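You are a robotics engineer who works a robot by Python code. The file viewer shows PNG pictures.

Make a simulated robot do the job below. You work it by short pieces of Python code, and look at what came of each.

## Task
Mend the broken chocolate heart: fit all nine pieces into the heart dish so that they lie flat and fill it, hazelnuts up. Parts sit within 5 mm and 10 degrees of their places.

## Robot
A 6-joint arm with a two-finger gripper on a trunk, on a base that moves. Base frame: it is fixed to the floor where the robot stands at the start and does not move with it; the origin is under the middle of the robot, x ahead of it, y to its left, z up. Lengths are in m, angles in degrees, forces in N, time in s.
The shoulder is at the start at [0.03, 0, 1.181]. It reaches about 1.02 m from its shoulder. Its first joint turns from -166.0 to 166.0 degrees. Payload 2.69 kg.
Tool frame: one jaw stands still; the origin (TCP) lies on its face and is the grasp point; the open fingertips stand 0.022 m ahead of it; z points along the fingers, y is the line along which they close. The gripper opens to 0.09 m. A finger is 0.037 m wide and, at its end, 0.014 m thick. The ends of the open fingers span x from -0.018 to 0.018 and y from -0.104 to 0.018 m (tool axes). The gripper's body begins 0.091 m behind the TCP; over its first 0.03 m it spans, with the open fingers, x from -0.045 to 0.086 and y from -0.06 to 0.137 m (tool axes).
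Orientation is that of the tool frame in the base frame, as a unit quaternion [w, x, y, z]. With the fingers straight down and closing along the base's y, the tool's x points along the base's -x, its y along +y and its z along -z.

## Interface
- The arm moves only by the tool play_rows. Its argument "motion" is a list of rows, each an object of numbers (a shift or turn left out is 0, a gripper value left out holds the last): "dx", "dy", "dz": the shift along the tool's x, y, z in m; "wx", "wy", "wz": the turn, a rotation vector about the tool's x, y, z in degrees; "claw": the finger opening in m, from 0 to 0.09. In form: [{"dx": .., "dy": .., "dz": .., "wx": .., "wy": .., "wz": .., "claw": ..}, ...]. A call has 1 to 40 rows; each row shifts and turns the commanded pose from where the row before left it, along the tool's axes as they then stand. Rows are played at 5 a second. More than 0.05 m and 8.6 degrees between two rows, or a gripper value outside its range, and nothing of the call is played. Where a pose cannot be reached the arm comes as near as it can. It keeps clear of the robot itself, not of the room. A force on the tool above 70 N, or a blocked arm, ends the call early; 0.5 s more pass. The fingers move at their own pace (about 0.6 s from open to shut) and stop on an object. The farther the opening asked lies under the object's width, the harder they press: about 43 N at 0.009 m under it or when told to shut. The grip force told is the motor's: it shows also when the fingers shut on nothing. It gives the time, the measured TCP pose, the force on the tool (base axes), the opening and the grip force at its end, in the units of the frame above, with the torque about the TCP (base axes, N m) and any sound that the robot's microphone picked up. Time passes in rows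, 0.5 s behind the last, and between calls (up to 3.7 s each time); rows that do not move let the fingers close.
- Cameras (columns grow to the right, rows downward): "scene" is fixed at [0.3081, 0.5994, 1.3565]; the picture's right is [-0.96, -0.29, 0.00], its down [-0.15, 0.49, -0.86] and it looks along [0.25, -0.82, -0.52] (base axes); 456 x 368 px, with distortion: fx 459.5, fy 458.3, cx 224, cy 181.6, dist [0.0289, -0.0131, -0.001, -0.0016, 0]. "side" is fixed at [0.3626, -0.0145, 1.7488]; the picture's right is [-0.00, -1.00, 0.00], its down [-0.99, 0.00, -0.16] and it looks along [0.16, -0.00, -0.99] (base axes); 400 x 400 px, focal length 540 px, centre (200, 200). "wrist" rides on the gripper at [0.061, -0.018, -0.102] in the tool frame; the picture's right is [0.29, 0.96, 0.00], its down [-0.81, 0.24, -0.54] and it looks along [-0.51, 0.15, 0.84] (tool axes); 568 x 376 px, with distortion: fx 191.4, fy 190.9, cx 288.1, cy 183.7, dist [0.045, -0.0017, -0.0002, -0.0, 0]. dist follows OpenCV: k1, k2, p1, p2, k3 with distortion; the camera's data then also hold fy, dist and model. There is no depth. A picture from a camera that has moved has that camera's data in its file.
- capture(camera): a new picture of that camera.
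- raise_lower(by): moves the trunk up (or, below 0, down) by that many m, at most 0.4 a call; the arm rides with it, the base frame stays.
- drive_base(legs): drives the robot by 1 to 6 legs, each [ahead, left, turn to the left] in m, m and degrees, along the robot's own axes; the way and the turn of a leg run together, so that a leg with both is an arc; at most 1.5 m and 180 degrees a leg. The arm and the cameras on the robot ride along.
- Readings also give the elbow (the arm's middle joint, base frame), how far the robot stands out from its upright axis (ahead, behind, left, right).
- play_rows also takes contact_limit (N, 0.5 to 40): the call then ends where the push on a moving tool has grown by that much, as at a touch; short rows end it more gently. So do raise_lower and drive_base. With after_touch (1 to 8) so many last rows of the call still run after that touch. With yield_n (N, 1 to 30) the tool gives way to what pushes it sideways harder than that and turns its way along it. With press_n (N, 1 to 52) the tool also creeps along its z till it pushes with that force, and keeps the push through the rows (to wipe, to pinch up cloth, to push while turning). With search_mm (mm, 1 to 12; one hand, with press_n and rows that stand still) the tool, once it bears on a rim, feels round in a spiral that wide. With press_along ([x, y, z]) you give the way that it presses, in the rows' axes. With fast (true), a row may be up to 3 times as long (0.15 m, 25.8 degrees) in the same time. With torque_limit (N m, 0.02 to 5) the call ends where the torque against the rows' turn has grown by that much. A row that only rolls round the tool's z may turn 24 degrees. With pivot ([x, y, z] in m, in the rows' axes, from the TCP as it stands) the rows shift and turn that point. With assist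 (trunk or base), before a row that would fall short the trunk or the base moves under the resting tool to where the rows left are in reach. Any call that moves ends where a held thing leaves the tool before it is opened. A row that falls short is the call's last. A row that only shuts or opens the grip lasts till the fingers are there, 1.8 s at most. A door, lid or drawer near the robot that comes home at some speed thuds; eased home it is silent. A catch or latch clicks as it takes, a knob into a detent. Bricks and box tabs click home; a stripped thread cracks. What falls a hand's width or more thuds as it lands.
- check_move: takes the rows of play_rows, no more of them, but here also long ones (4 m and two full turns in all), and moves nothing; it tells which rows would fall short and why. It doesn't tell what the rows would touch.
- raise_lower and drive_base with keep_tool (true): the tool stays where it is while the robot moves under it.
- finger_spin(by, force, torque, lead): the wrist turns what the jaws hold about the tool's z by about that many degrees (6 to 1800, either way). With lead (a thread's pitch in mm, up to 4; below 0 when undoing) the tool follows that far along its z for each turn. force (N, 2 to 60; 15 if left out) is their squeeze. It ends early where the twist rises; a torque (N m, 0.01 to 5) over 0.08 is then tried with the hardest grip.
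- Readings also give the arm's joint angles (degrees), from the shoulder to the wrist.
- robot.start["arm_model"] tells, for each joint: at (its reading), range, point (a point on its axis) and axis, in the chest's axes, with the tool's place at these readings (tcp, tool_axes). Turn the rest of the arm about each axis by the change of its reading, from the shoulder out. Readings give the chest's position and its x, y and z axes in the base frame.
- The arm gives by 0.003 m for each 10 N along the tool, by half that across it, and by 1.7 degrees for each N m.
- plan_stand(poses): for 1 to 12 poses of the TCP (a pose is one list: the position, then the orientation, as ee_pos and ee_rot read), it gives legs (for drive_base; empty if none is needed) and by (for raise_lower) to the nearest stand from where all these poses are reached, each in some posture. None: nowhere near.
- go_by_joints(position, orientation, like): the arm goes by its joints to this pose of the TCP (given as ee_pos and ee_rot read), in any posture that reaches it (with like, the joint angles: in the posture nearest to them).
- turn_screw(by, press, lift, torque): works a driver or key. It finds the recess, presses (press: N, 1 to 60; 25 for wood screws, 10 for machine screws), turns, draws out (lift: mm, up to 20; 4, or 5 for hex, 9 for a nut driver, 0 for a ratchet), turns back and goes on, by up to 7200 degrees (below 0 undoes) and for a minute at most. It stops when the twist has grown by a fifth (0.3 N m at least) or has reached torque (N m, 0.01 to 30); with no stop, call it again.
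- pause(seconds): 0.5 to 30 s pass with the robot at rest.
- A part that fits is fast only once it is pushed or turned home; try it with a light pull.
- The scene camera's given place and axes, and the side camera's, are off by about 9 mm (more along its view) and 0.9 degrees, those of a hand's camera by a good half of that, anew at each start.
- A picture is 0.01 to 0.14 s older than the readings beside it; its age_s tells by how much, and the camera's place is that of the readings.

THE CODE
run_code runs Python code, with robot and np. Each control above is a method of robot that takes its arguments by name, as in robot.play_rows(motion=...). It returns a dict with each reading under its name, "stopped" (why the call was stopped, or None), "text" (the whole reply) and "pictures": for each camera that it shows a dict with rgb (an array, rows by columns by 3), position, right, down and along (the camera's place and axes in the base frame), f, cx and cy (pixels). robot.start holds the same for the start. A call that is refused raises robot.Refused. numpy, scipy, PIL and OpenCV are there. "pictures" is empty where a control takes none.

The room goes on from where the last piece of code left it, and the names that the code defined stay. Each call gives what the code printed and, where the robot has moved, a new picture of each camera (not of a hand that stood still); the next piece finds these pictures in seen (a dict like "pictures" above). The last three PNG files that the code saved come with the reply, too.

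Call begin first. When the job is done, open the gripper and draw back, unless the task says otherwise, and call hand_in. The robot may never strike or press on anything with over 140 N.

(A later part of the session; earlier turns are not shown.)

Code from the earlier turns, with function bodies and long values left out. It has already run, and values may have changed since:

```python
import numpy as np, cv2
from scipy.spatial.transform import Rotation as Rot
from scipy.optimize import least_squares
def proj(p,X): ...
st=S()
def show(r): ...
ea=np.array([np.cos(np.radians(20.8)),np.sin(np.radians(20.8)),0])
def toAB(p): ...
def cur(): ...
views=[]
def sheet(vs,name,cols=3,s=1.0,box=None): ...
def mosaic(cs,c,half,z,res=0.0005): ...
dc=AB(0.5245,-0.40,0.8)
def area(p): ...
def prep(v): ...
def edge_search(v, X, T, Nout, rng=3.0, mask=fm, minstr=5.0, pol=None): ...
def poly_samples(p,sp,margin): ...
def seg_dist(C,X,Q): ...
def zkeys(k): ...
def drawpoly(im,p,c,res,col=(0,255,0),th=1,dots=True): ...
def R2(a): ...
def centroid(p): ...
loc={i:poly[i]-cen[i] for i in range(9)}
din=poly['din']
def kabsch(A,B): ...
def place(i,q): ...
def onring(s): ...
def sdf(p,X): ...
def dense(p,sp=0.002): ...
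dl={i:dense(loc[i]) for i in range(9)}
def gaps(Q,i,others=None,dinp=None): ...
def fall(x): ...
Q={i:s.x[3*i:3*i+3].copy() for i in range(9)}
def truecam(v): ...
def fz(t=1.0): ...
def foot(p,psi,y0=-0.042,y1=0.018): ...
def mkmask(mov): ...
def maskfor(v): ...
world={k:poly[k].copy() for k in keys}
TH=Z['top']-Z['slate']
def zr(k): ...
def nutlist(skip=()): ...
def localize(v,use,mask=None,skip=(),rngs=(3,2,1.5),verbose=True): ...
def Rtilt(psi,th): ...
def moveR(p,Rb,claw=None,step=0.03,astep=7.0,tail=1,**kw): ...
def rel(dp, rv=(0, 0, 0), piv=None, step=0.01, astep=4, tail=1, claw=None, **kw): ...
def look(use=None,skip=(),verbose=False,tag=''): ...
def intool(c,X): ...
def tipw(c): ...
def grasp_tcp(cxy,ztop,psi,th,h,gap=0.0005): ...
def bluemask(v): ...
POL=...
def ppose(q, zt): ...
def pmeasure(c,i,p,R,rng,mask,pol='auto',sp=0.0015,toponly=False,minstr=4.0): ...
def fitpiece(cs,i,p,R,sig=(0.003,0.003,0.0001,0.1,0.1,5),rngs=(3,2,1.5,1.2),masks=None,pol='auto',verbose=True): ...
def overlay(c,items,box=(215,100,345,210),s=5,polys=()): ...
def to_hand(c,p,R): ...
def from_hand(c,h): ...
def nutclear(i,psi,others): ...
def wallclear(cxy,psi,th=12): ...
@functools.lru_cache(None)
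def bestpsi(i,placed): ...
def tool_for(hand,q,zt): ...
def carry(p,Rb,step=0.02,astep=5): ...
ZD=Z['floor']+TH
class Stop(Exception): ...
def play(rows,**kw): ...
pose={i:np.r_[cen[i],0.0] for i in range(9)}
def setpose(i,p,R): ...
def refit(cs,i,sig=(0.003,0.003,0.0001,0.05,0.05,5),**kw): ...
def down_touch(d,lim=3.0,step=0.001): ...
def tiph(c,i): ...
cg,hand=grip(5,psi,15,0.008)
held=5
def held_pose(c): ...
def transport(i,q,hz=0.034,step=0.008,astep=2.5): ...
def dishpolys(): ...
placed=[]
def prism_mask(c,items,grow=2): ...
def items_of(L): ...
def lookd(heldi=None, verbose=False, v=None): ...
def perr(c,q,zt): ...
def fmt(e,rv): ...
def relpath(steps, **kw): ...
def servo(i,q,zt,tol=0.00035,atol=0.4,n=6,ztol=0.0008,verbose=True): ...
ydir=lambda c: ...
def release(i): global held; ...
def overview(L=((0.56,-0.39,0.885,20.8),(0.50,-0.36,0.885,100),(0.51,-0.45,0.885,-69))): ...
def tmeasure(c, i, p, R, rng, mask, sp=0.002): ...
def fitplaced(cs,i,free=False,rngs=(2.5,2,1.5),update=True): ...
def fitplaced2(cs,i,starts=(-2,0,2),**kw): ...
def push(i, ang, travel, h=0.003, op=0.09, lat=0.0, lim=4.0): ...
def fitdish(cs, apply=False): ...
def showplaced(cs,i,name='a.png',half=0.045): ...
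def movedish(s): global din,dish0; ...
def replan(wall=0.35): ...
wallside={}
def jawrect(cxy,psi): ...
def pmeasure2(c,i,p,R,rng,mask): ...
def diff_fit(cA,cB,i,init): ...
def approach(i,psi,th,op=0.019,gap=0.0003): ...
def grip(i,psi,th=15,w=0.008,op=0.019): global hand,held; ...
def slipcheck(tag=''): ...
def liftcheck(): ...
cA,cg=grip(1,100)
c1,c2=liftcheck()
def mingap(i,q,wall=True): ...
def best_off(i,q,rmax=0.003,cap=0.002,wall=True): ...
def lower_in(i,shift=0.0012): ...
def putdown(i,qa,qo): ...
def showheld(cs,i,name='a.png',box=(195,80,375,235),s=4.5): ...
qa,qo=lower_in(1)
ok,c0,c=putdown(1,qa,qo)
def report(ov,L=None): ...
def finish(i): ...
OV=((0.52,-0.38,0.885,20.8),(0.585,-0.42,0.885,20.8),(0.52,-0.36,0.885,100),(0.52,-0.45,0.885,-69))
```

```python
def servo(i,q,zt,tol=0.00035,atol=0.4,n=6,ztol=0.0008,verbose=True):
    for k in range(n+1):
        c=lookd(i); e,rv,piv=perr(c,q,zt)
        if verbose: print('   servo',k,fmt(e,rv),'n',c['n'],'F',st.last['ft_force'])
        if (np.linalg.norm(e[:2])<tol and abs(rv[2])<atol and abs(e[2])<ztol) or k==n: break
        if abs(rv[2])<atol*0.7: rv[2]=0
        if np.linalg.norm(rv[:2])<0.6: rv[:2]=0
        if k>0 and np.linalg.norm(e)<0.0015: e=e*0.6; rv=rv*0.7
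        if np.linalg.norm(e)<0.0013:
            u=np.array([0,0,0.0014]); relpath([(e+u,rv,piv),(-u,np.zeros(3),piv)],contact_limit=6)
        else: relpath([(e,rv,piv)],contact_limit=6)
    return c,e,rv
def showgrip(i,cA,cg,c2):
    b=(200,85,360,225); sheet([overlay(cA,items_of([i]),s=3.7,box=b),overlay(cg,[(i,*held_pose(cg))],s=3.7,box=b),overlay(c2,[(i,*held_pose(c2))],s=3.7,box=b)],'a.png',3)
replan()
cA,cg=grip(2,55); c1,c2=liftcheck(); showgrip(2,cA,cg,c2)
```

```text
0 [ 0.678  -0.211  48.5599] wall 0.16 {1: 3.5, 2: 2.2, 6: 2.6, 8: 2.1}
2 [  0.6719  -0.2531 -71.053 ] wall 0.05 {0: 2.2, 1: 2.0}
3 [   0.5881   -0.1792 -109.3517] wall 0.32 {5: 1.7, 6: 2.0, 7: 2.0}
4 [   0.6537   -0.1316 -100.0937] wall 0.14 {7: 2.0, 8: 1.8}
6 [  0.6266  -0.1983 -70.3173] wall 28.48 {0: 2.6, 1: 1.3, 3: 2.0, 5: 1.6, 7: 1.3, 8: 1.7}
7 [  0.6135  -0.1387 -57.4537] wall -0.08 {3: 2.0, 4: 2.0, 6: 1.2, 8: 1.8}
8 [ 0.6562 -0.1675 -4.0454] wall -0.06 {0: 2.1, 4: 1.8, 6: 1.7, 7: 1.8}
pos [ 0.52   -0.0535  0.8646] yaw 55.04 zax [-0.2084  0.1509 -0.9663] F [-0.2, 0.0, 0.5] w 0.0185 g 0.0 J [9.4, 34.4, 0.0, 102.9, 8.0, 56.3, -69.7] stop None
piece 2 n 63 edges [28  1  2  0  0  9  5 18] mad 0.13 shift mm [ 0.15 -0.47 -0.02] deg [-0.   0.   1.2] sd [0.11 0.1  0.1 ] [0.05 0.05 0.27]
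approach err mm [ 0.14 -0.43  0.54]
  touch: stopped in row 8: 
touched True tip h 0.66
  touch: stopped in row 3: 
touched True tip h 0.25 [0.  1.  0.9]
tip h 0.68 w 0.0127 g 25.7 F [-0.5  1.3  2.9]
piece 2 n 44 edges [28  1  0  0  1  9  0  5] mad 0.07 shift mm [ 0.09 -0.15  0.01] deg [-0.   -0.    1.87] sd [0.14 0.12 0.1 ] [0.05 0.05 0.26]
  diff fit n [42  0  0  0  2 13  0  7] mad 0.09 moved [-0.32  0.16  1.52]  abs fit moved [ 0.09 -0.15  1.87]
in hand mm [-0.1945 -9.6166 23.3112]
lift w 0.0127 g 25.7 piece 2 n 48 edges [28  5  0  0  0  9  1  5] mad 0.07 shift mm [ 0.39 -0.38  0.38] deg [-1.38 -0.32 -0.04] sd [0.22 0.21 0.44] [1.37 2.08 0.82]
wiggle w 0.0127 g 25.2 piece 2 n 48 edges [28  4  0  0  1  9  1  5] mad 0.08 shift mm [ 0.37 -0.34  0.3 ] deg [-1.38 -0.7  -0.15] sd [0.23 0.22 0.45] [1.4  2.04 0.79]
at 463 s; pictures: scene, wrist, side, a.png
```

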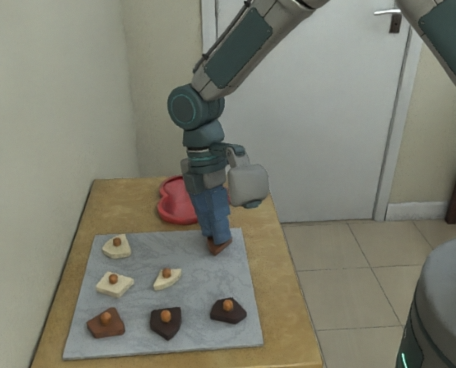

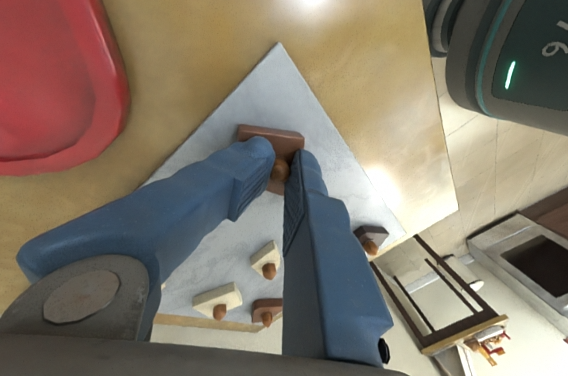

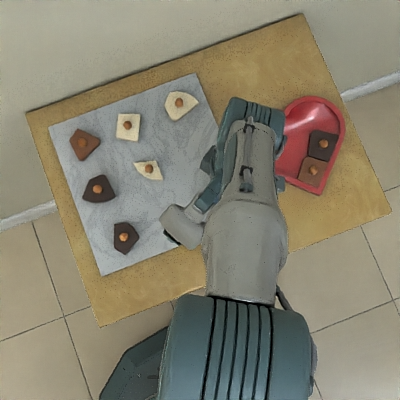

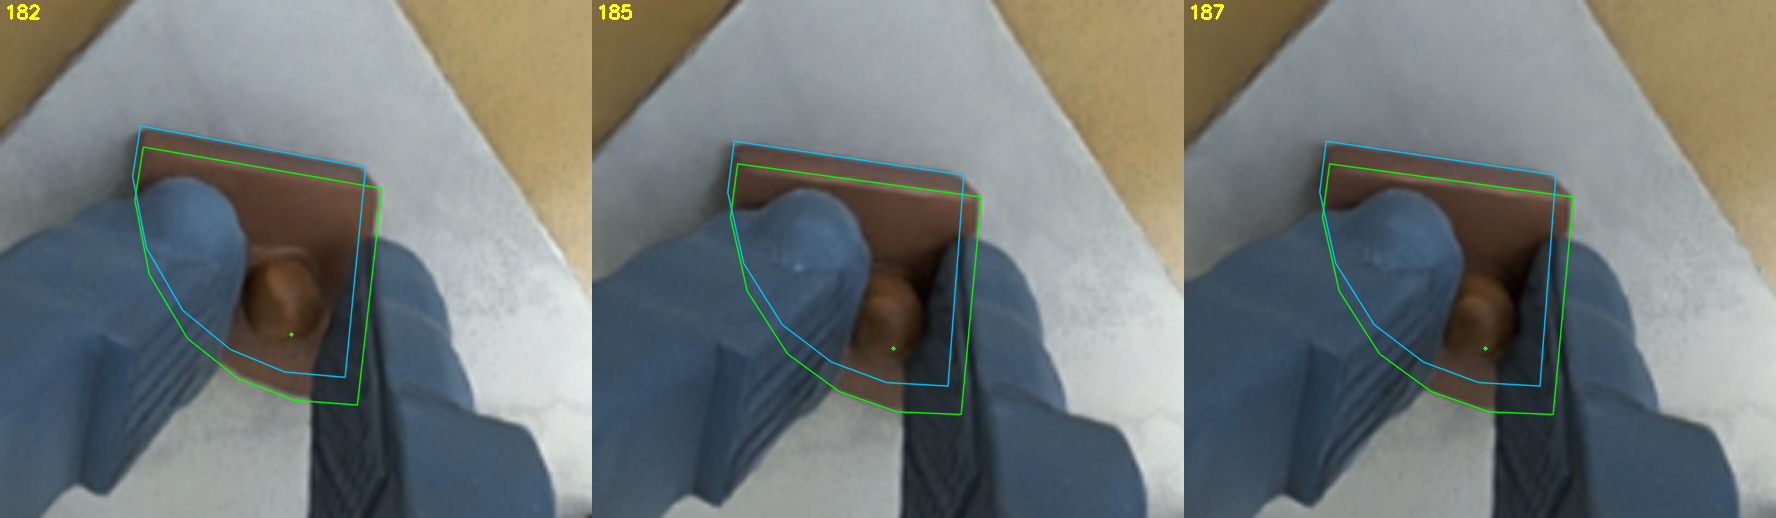

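```python
qa,qo=lower_in(2); transport(2,qo,hz=0.038)
ok,c0,c=putdown(2,qa,qo); print(ok); showheld([c0,c],2)
```

```text
aim [0.3634 1.1436 0.    ] gap 0.59 lowering offset [-0.2366  1.7436  0.    ] gap 1.32
pos [ 0.6734 -0.2485  0.8799] yaw -17.40 zax [ 0.0835  0.244  -0.9662] F [0.2, 0.2, -0.6] w 0.0127 g 24.9 J [26.2, 51.3, 0.0, 67.1, 16.5, 64.4, -16.4] stop None
   servo 0 err mm [  0.47   1.1  -14.2 ] deg [ 0.25  0.11 -0.17] n 103 F [-0.5, -0.3, -0.4]
   servo 1 err mm [ 0.22 -0.56 -0.04] deg [ 0.26  0.2  -0.15] n 99 F [-0.4, 0.1, -0.1]
   servo 0 err mm [ 0.18 -0.52 -9.55] deg [ 0.25  0.19 -0.16] n 99 F [-1.0, 0.3, -0.3]
   servo 1 err mm [-0.27  0.15 -0.44] deg [ 0.21  0.16 -0.16] n 98 F [-0.3, 0.6, -0.3]
lowered err mm [-0.37  0.39  0.45] deg [ 0.26  0.15 -0.16] [-0.4 -0.7  1. ] w 0.0127
   servo 0 err mm [ 0.23 -0.22 -0.04] deg [ 0.26  0.15 -0.16] n 100 F [-0.2, -0.1, -0.1]
  touch: stopped in row 5: 
down True err mm [ 0.09  0.56 -0.19] deg [ 0.16  0.17 -0.16] [ 1.4 -0.2  2.6] mad 0.28
True
at 484 s; pictures: scene, wrist, side, a.png
```

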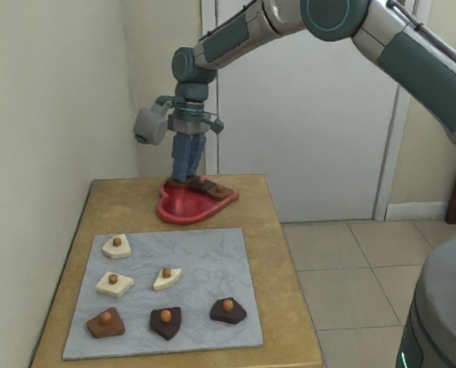

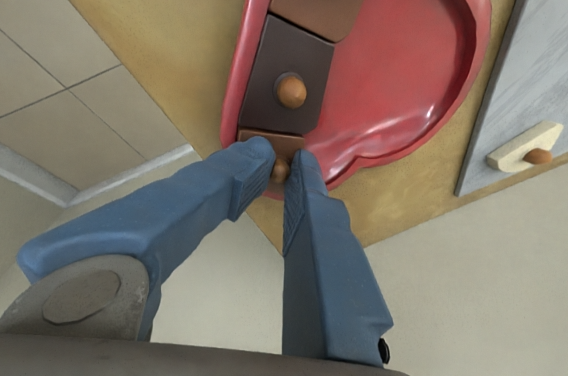

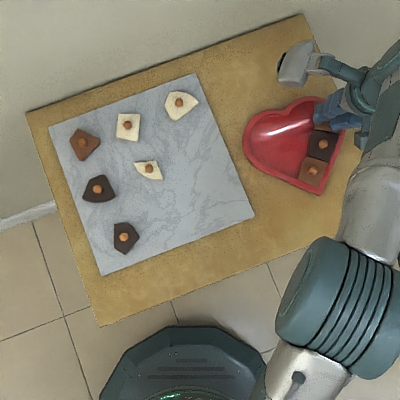

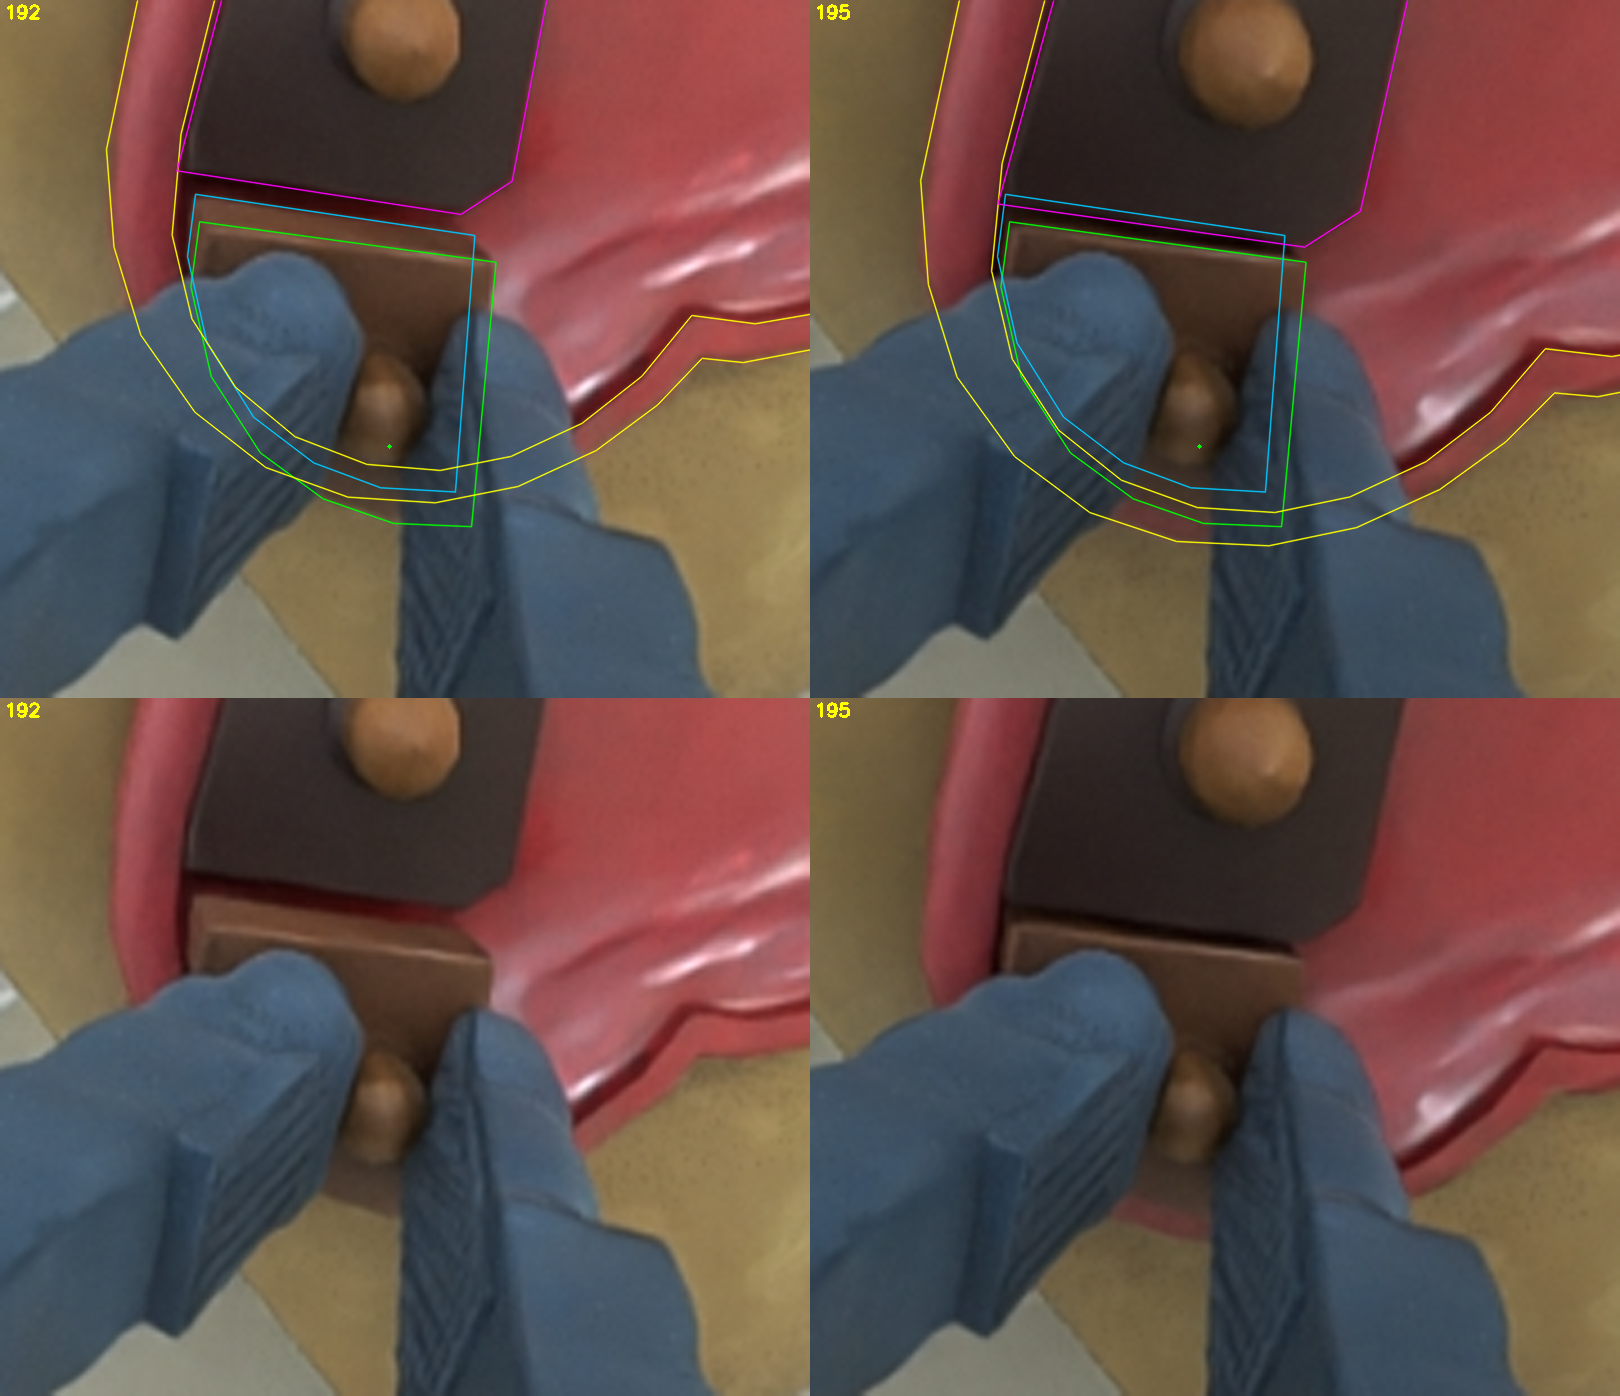

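```python
ov=finish(2); replan()
```

```text
opened 0.0176 [-0.4  0.4  1.5]
expected vs plan [-0.0622 -0.4827  0.1687]
loc 198 n 155 mad 0.21 tcp [ 0.6201 -0.17    0.8847] yaw 20.56 zax [0.0029 0.0007] minus reading mm [-0.06  0.9  -0.47]
loc 199 n 169 mad 0.17 tcp [ 0.6959 -0.1846  0.8851] yaw 20.75 zax [-0.0031  0.0009] minus reading mm [0.7  0.97 0.01]
loc 200 n 191 mad 0.19 tcp [ 0.6147 -0.1503  0.8853] yaw 100.29 zax [ 0.0041 -0.0055] minus reading mm [ 0.09  1.17 -0.19]
loc 201 n 145 mad 0.16 tcp [ 0.6456 -0.236   0.8854] yaw -68.95 zax [-0.0082  0.0003] minus reading mm [-0.4  -0.17 -0.15]
dish shift mm/deg [-0.02 -0.22 -0.02]
placed 5 n [53 66 34  2 19] mad 0.22 shift [ 0.  0. -0.] [0. 0. 0.] bias -0.40 sd [0.05 0.06 0.03] | vs plan [-0.03 -0.04] 0.16
placed 1 n [61 62  9 20 17] mad 0.25 shift [ 0. -0.  0.] [-0. -0. -0.] bias -0.28 sd [0.06 0.07 0.03] | vs plan [-0.17  0.03] 0.04
placed 2 n [ 0  6 18 14 12 12 14  0] mad 0.33 shift [0. 0. 0.] [-0.   -0.    0.02] bias 0.24 sd [0.46 0.31 0.03] | vs plan [-1.34  0.13] -0.06
  5 wall [-0.23 -0.11] {1: 1.1}
  1 wall [-0.32  0.13] {5: 1.1, 2: 0.8}
  2 wall [0.3  1.19] {1: 0.7}
0 [ 0.678  -0.211  48.4982] wall 0.16 {1: 3.6, 2: 2.1, 6: 2.6, 8: 2.1}
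3 [   0.5881   -0.1793 -109.3423] wall 0.31 {5: 1.8, 6: 2.0, 7: 2.0}
4 [   0.6537   -0.1316 -100.0722] wall 0.15 {7: 2.0, 8: 1.8}
6 [  0.6266  -0.1983 -70.2938] wall 28.47 {0: 2.6, 1: 1.3, 3: 2.0, 5: 1.6, 7: 1.3, 8: 1.7}
7 [  0.6135  -0.1387 -57.418 ] wall -0.08 {3: 2.0, 4: 2.0, 6: 1.2, 8: 1.8}
8 [ 0.6562 -0.1675 -4.0292] wall -0.06 {0: 2.1, 4: 1.8, 6: 1.7, 7: 1.8}
at 503 s; pictures: scene, wrist, side, b.png
```

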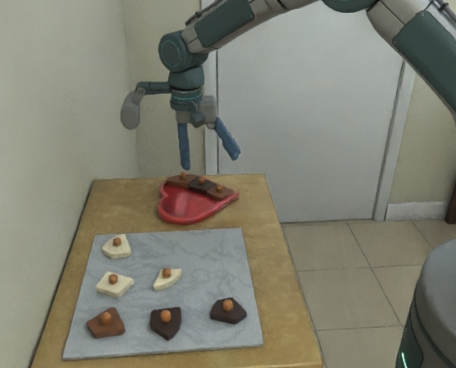

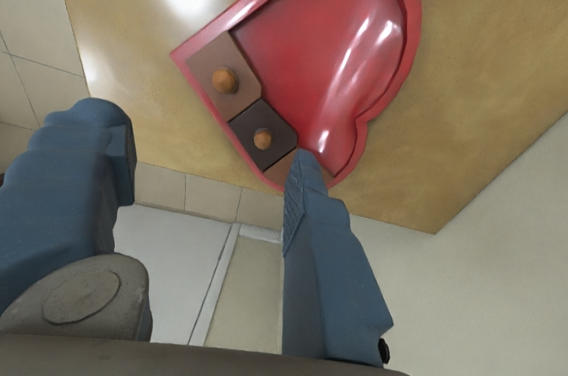

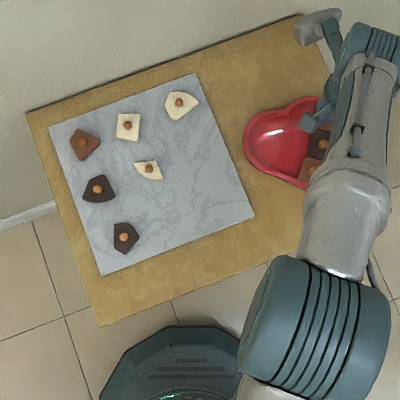

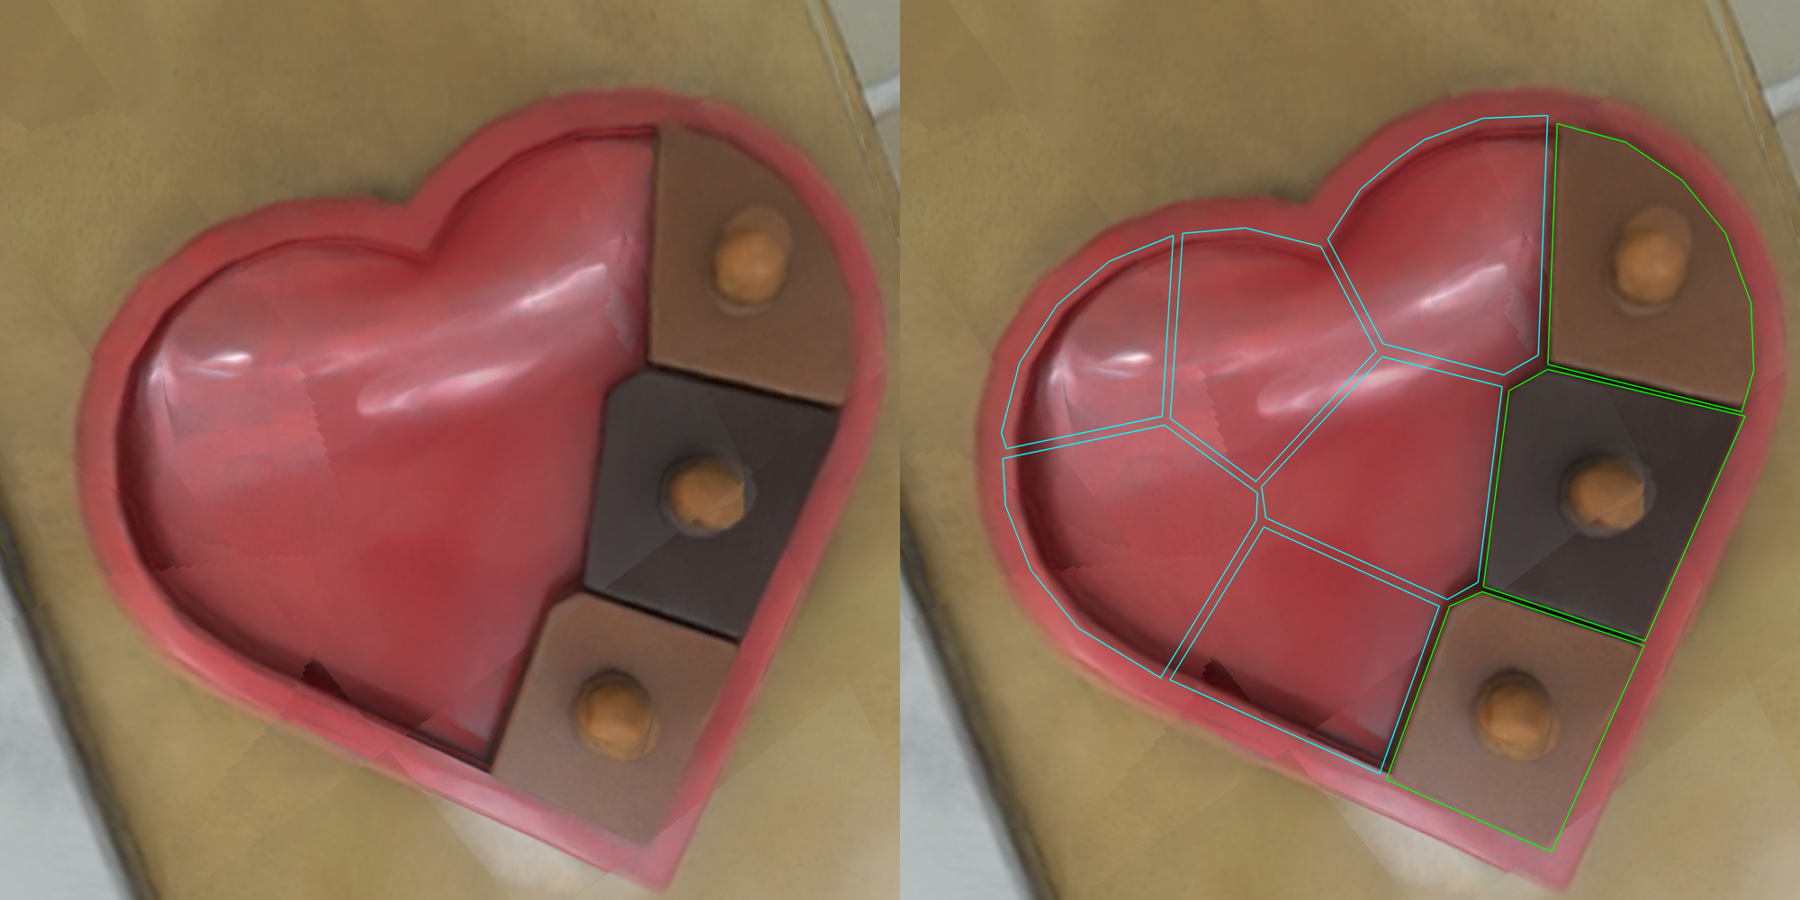

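```python
BIAS={i:(-0.05 if i in(0,3,4) else -0.35) for i in range(9)}
def fitplaced(cs,i,free=False,rngs=(2.5,2,1.5),update=True):
    p,R=ppose(pose[i],ZD); x=np.zeros(7)
    sg=np.r_[0.002,0.002,0.002 if free else 0.00003,np.radians([3,3,3] if free else [0.02,0.02,3]),0.1]
    ps=lambda x:(p+x[:3],Rot.from_rotvec(x[3:6]).as_matrix()@R)
    for rng in rngs:
        ms=[tmeasure(c,i,*ps(x),rng,maskfor(c)) for c in cs]
        def f(x):
            pp,RR=ps(x); return np.concatenate([((proj(c,m[0]@RR.T+pp)-m[1])*m[2]).sum(1)+x[6]+BIAS[i] if len(m[0]) else np.zeros(0) for c,m in zip(cs,ms)])
        for it in range(4):
            r=f(x); J=np.array([(f(x+e*1e-6)-r)/1e-6 for e in np.eye(7)]).T
            w=(1/0.3)**2/(1+(r/0.4)**2)*0.25; Hh=J.T@(J*w[:,None])+np.diag(1/sg**2)
            x=x-np.linalg.solve(Hh,J.T@(w*r)+x/sg**2)
    sd=np.sqrt(np.diag(np.linalg.inv(Hh))); pp,RR=ps(x)
    if update and not free: setpose(i,pp,RR)
    print('placed',i,'n',np.bincount(np.concatenate([m[3] for m in ms]).astype(int),minlength=len(loc[i])),'mad %.2f'%np.median(np.abs(r)),*(('shift',np.round(x[:3]*1e3,2),np.round(np.degrees(x[3:6]),2)) if free else ()),'bias %.2f'%(x[6]+BIAS[i]),'sd',np.round(sd[:3]*1e3,2),'| vs plan',np.round((pose[i][:2]-Q[i][:2])*1e3,2),'%.2f'%(pose[i][2]-Q[i][2]))
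OV=((0.585,-0.42,0.885,20.8),(0.52,-0.38,0.885,20.8),(0.52,-0.36,0.885,100),(0.56,-0.43,0.885,110),(0.55,-0.42,0.885,-69))
ov=report(ov+overview(((0.56,-0.43,0.885,110),))); replan()
cA,cg=grip(0,18); c1,c2=liftcheck(); showgrip(0,cA,cg,c2)
```

```text
loc 202 n 172 mad 0.28 tcp [ 0.6755 -0.2023  0.8848] yaw 109.69 zax [-0.005   0.0025] minus reading mm [-0.84  1.51 -1.14]
dish shift mm/deg [-0.15  0.04 -0.09]
placed 5 n [63 90 34  2 38] mad 0.25 bias -0.41 sd [0.05 0.05 0.03] | vs plan [0.05 0.09] -0.24
placed 1 n [87 61  9 40 34] mad 0.20 bias -0.28 sd [0.06 0.06 0.03] | vs plan [0.   0.07] 0.02
placed 2 n [21  9 23 21 12 12 14 22] mad 0.25 bias -0.21 sd [0.1  0.07 0.03] | vs plan [ 0.37 -0.13] 0.16
  5 wall [-0.17 -0.05] {1: 1.1}
  1 wall [-0.24  0.2 ] {5: 1.1, 2: 1.2}
  2 wall [0.23 0.93] {1: 1.2}
0 [ 0.678  -0.211  48.5242] wall 0.17 {1: 3.6, 2: 2.1, 6: 2.7, 8: 2.1}
3 [   0.5881   -0.1792 -109.355 ] wall 0.31 {5: 1.7, 6: 2.0, 7: 2.0}
4 [   0.6537   -0.1316 -100.1083] wall 0.14 {7: 2.0, 8: 1.8}
6 [  0.6266  -0.1983 -70.2951] wall 28.45 {0: 2.7, 1: 1.3, 3: 2.0, 5: 1.6, 7: 1.3, 8: 1.7}
7 [  0.6135  -0.1386 -57.4871] wall -0.09 {3: 2.0, 4: 2.0, 6: 1.1, 8: 1.8}
8 [ 0.6562 -0.1675 -4.0546] wall -0.07 {0: 2.1, 4: 1.8, 6: 1.7, 7: 1.8}
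pos [0.6973 0.0196 0.8635] yaw 18.11 zax [-0.0794  0.2464 -0.9659] F [-0.4, 0.4, -0.9] w 0.0193 g 0.0 J [3.3, 51.6, 0.0, 69.3, 15.3, 65.3, -28.6] stop None
piece 0 n 65 edges [ 1  0  0  0  7 10  9  4 34] mad 0.13 shift mm [-0.39 -0.11  0.02] deg [ 0.   -0.   -0.27] sd [0.1  0.11 0.1 ] [0.05 0.05 0.26]
approach err mm [-0.52  0.23 -0.27]
  touch: stopped in row 8: 
touched True tip h 0.83
  touch: stopped in row 4: 
touched True tip h 0.15 [0.3 0.9 1.1]
tip h 0.47 w 0.013 g 25.0 F [0.3 0.  1.9]
piece 0 n 30 edges [ 0  0  0  0  4  1  4  4 17] mad 0.15 shift mm [-0.43  0.26  0.01] deg [ 0.   -0.    0.64] sd [0.12 0.2  0.1 ] [0.05 0.05 0.63]
  diff fit n [ 0  0  0  0  7  1  5  7 25] mad 0.16 moved [0.24 0.39 0.3 ]  abs fit moved [-0.43  0.26  0.64]
in hand mm [-0.6429 -9.2204 23.1558]
lift w 0.013 g 25.4 piece 0 n 34 edges [ 0  0  0  0  5  1  4  4 20] mad 0.11 shift mm [-0.65 -0.57  0.73] deg [ 0.32 -2.01 -0.68] sd [0.16 0.41 0.69] [1.93 1.35 0.86]
wiggle w 0.013 g 24.6 piece 0 n 33 edges [ 0  0  0  0  4  1  4  4 20] mad 0.12 shift mm [-0.64 -0.59  0.74] deg [ 0.41 -1.88 -0.6 ] sd [0.17 0.42 0.71] [1.94 1.36 0.87]
at 534 s; pictures: scene, wrist, side, b.png, a.png
```

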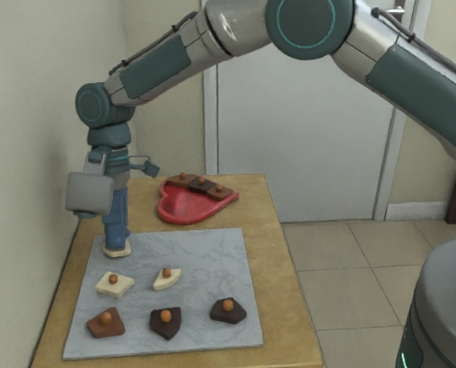

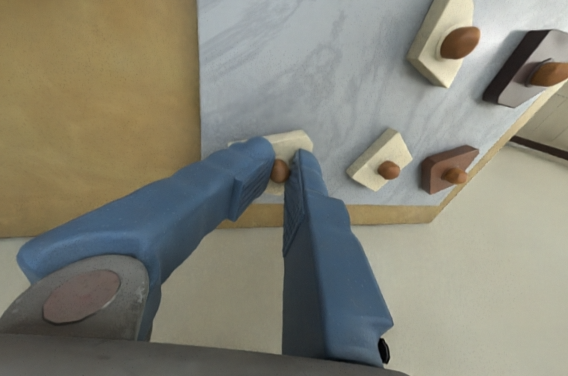

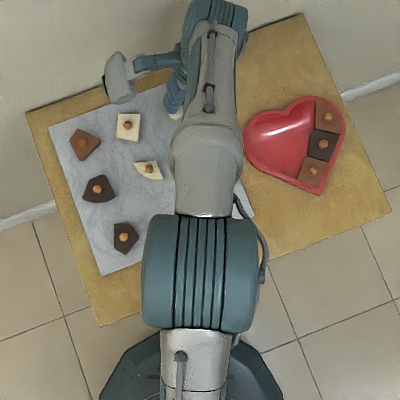

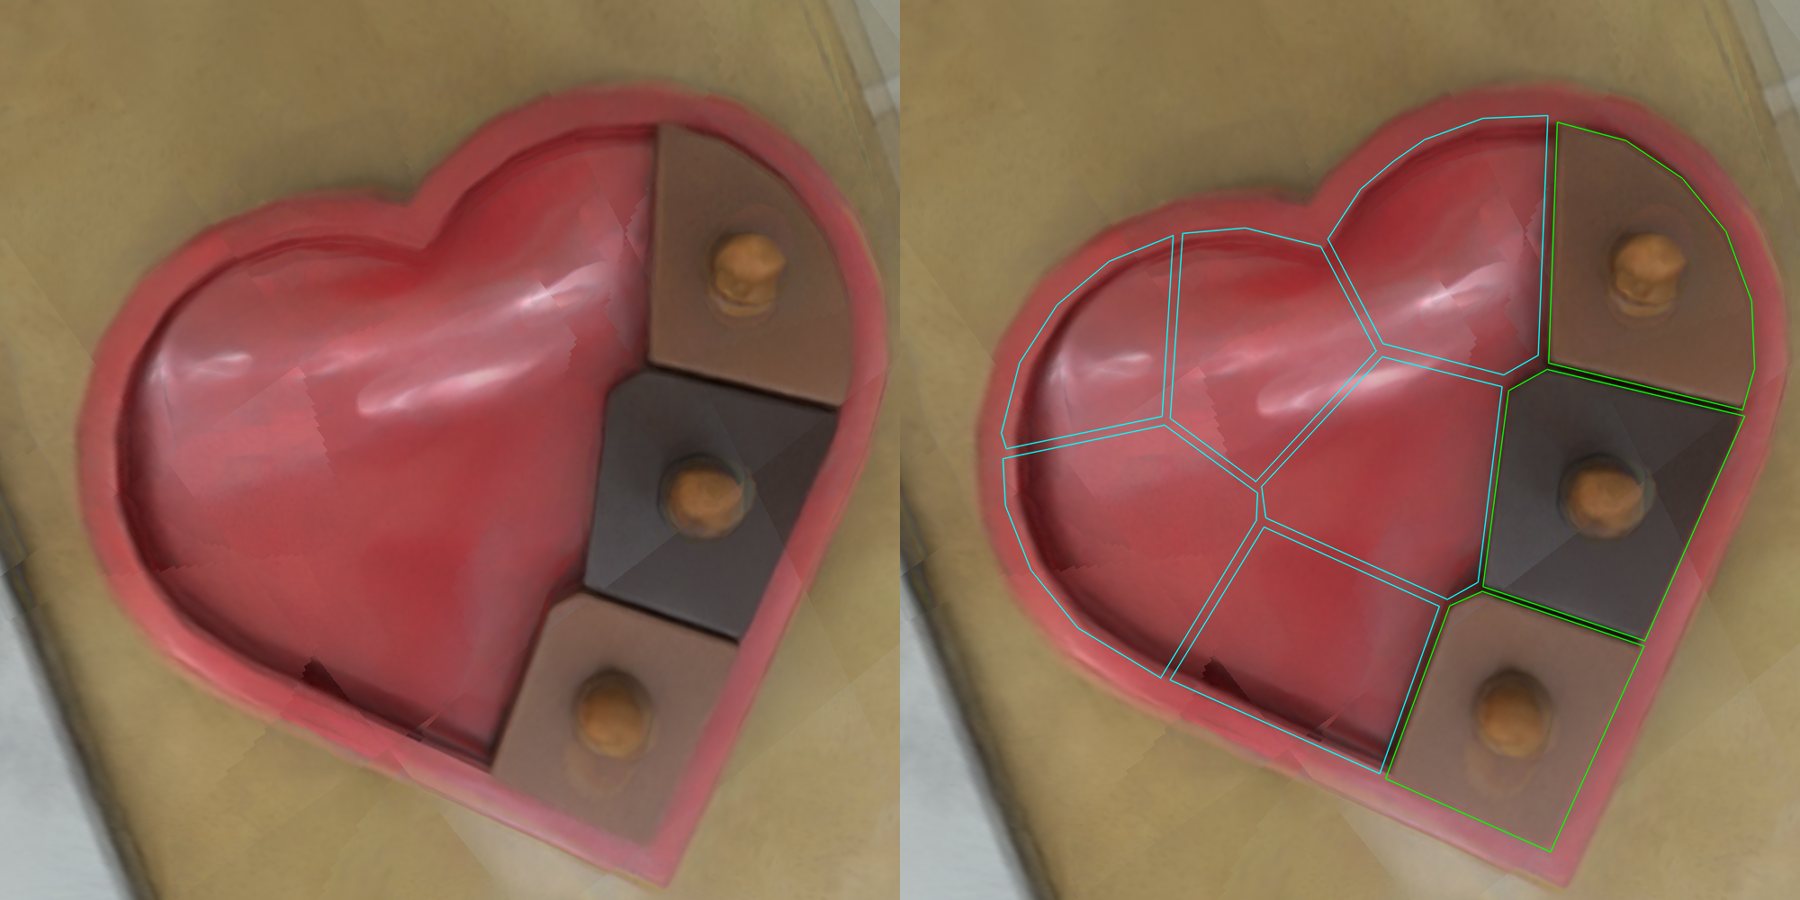

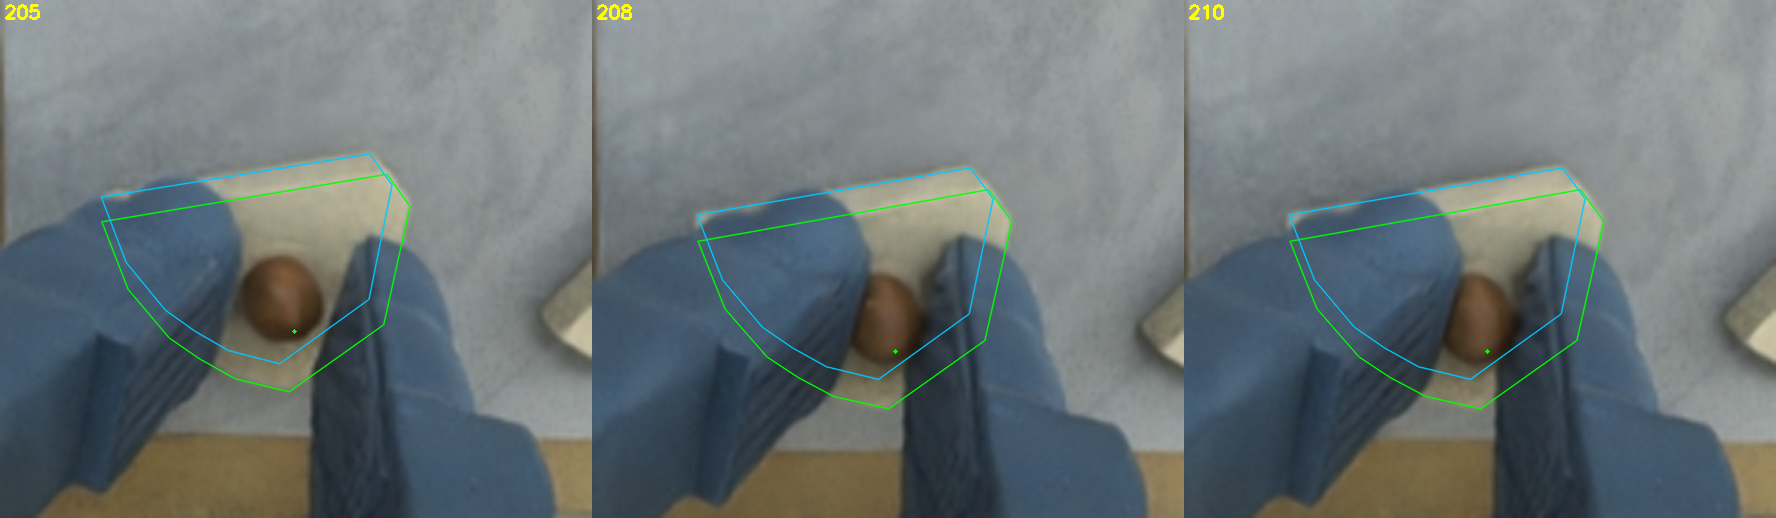

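```python
def transport(i,q,hz=0.038,step=0.008,astep=2.5):
    c=look(skip=placed+[i]); p,R=held_pose(c)
    rel([0,0,ZD+hz-p[2]],step=0.004)
    a=toAB(p)[0]
    if a>0.6: rel(-ea*(a-0.56),step=0.007)
    tp,tR=tool_for(hand,q,ZD+hz); carry(tp,tR,step,astep); show(st.last)
qa,qo=lower_in(0); transport(0,qo)
ok,c0,c=putdown(0,qa,qo); print(ok); showheld([c0,c],0)
```

```text
aim [-1.0964  0.4878  0.    ] gap 0.73 lowering offset [-1.8964 -0.3122  0.    ] gap 1.76
pos [ 0.6736 -0.209   0.8799] yaw 66.03 zax [-0.24    0.1111 -0.9644] F [-0.4, 0.2, -0.2] w 0.013 g 24.7 J [18.6, 59.3, 0.0, 51.0, 1.6, 84.7, -85.0] stop None
   servo 0 err mm [ -0.82  -2.19 -14.97] deg [ 0.01  0.07 -0.04] n 121 F [-0.1, 0.1, -0.4]
   servo 1 err mm [ 0.43  0.59 -0.44] deg [-0.08  0.11 -0.06] n 107 F [0.0, 0.5, -0.5]
   servo 0 err mm [ 0.42  0.62 -9.9 ] deg [-0.05  0.09 -0.01] n 106 F [-0.1, -1.0, 0.0]
   servo 1 err mm [-0.17 -0.68  0.72] deg [ 0.    0.07 -0.03] n 99 F [0.1, 0.1, 0.2]
   servo 2 err mm [-0.18 -0.13 -0.36] deg [ 0.    0.11 -0.1 ] n 105 F [-1.0, -0.5, -0.4]
lowered err mm [0.2  1.18 1.1 ] deg [-0.06  0.07 -0.  ] [-0.2 -0.1  0.3] w 0.013
   servo 0 err mm [0.98 1.99 0.61] deg [-0.06  0.07  0.  ] n 74 F [-0.2, 1.4, -1.4]
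   servo 1 err mm [ 0.22 -0.05  0.01] deg [-0.04 -0.05  0.05] n 73 F [-2.7, -1.6, -0.2]
  touch: stopped in row 6: 
down True err mm [ 0.47 -0.42 -0.15] deg [0.01 0.04 0.  ] [-0.2 -0.8  0.8] mad 0.27
True
at 560 s; pictures: scene, wrist, side, a.png
```

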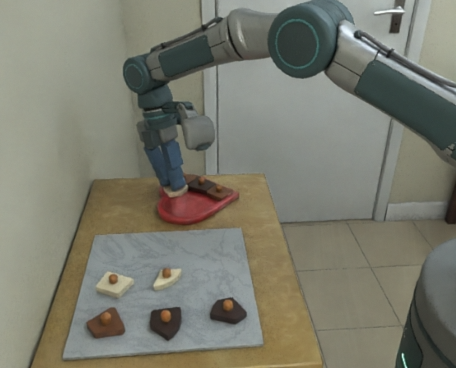

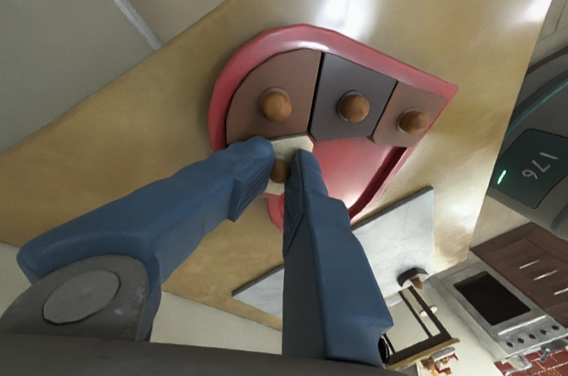

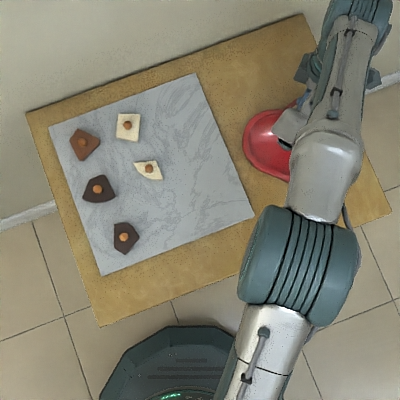

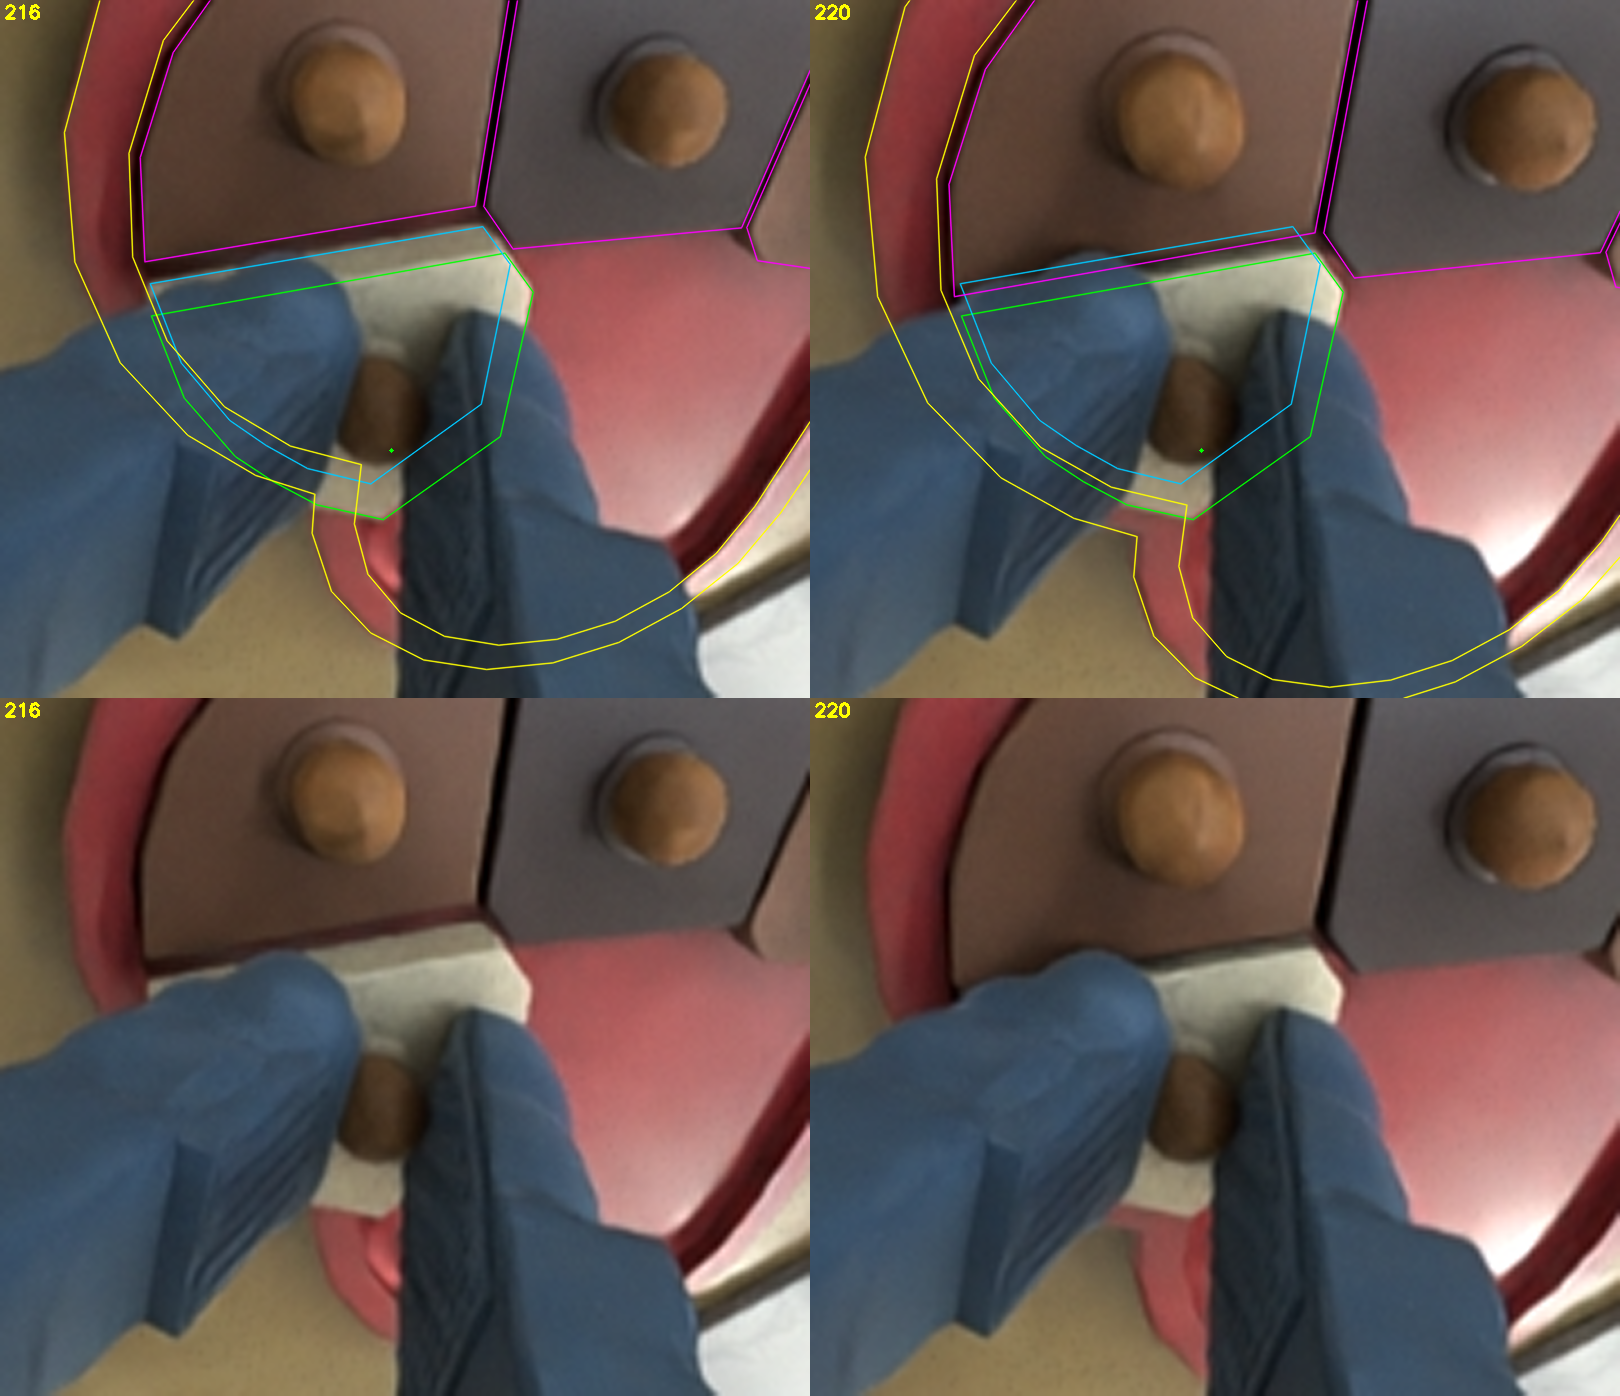

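```python
ov=finish(0); replan()
```

```text
opened 0.0177 [-1.3  1.4  1.7]
expected vs plan [-0.614   0.5207  0.0092]
loc 223 n 129 mad 0.18 tcp [ 0.6951 -0.1856  0.8841] yaw 20.73 zax [ 0.0005 -0.001 ] minus reading mm [ 0.3  -0.88 -0.18]
loc 224 n 138 mad 0.16 tcp [ 0.6212 -0.1717  0.885 ] yaw 20.74 zax [ 0.0039 -0.012 ] minus reading mm [ 1.08  0.31 -1.23]
loc 225 n 137 mad 0.16 tcp [ 0.616  -0.1511  0.8838] yaw 100.04 zax [ 0.0004 -0.0009] minus reading mm [0.27 0.3  0.67]
loc 226 n 142 mad 0.20 tcp [ 0.6756 -0.2031  0.8837] yaw 109.93 zax [-0.0034  0.0042] minus reading mm [0.15 0.54 0.42]
loc 227 n 157 mad 0.19 tcp [ 0.6636 -0.1969  0.8872] yaw -68.86 zax [ 0.0003 -0.0013] minus reading mm [0.13 1.22 0.42]
dish shift mm/deg [ 0.04  0.2  -0.  ]
placed 5 n [60 88 34  2 40] mad 0.27 bias -0.45 sd [0.06 0.06 0.03] | vs plan [ 0.1  -0.05] 0.06
placed 1 n [86 63  5 40 35] mad 0.20 bias -0.27 sd [0.05 0.06 0.03] | vs plan [ 0.04 -0.04] -0.08
placed 2 n [21 11 24 26 17 15 10 25] mad 0.22 bias -0.14 sd [0.1  0.06 0.03] | vs plan [-0.   -0.36] -0.64
placed 0 n [12 18 12 12 20 30  3  9 71] mad 0.13 bias 0.35 sd [0.08 0.05 0.03] | vs plan [-0.59 -0.36] -0.14
  5 wall [-0.14 -0.  ] {1: 1.0}
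  1 wall [-0.31  0.18] {5: 1.0, 2: 1.0, 0: 2.9}
  2 wall [0.04 0.64] {1: 1.0, 0: 2.2}
  0 wall [0.85 1.12] {1: 2.9, 2: 2.2}
3 [   0.5881   -0.1792 -109.36  ] wall 0.31 {5: 1.7, 6: 2.0, 7: 2.0}
4 [   0.6538   -0.1316 -100.1628] wall 0.15 {7: 2.0, 8: 1.8}
6 [  0.6266  -0.1983 -70.3724] wall 28.50 {0: 2.2, 1: 1.3, 3: 2.0, 5: 1.5, 7: 1.3, 8: 1.7}
7 [  0.6135  -0.1386 -57.5093] wall -0.08 {3: 2.0, 4: 2.0, 6: 1.2, 8: 1.9}
8 [ 0.6562 -0.1676 -4.1133] wall -0.07 {0: 2.1, 4: 1.8, 6: 1.7, 7: 1.9}
at 582 s; pictures: scene, wrist, side, b.png
```

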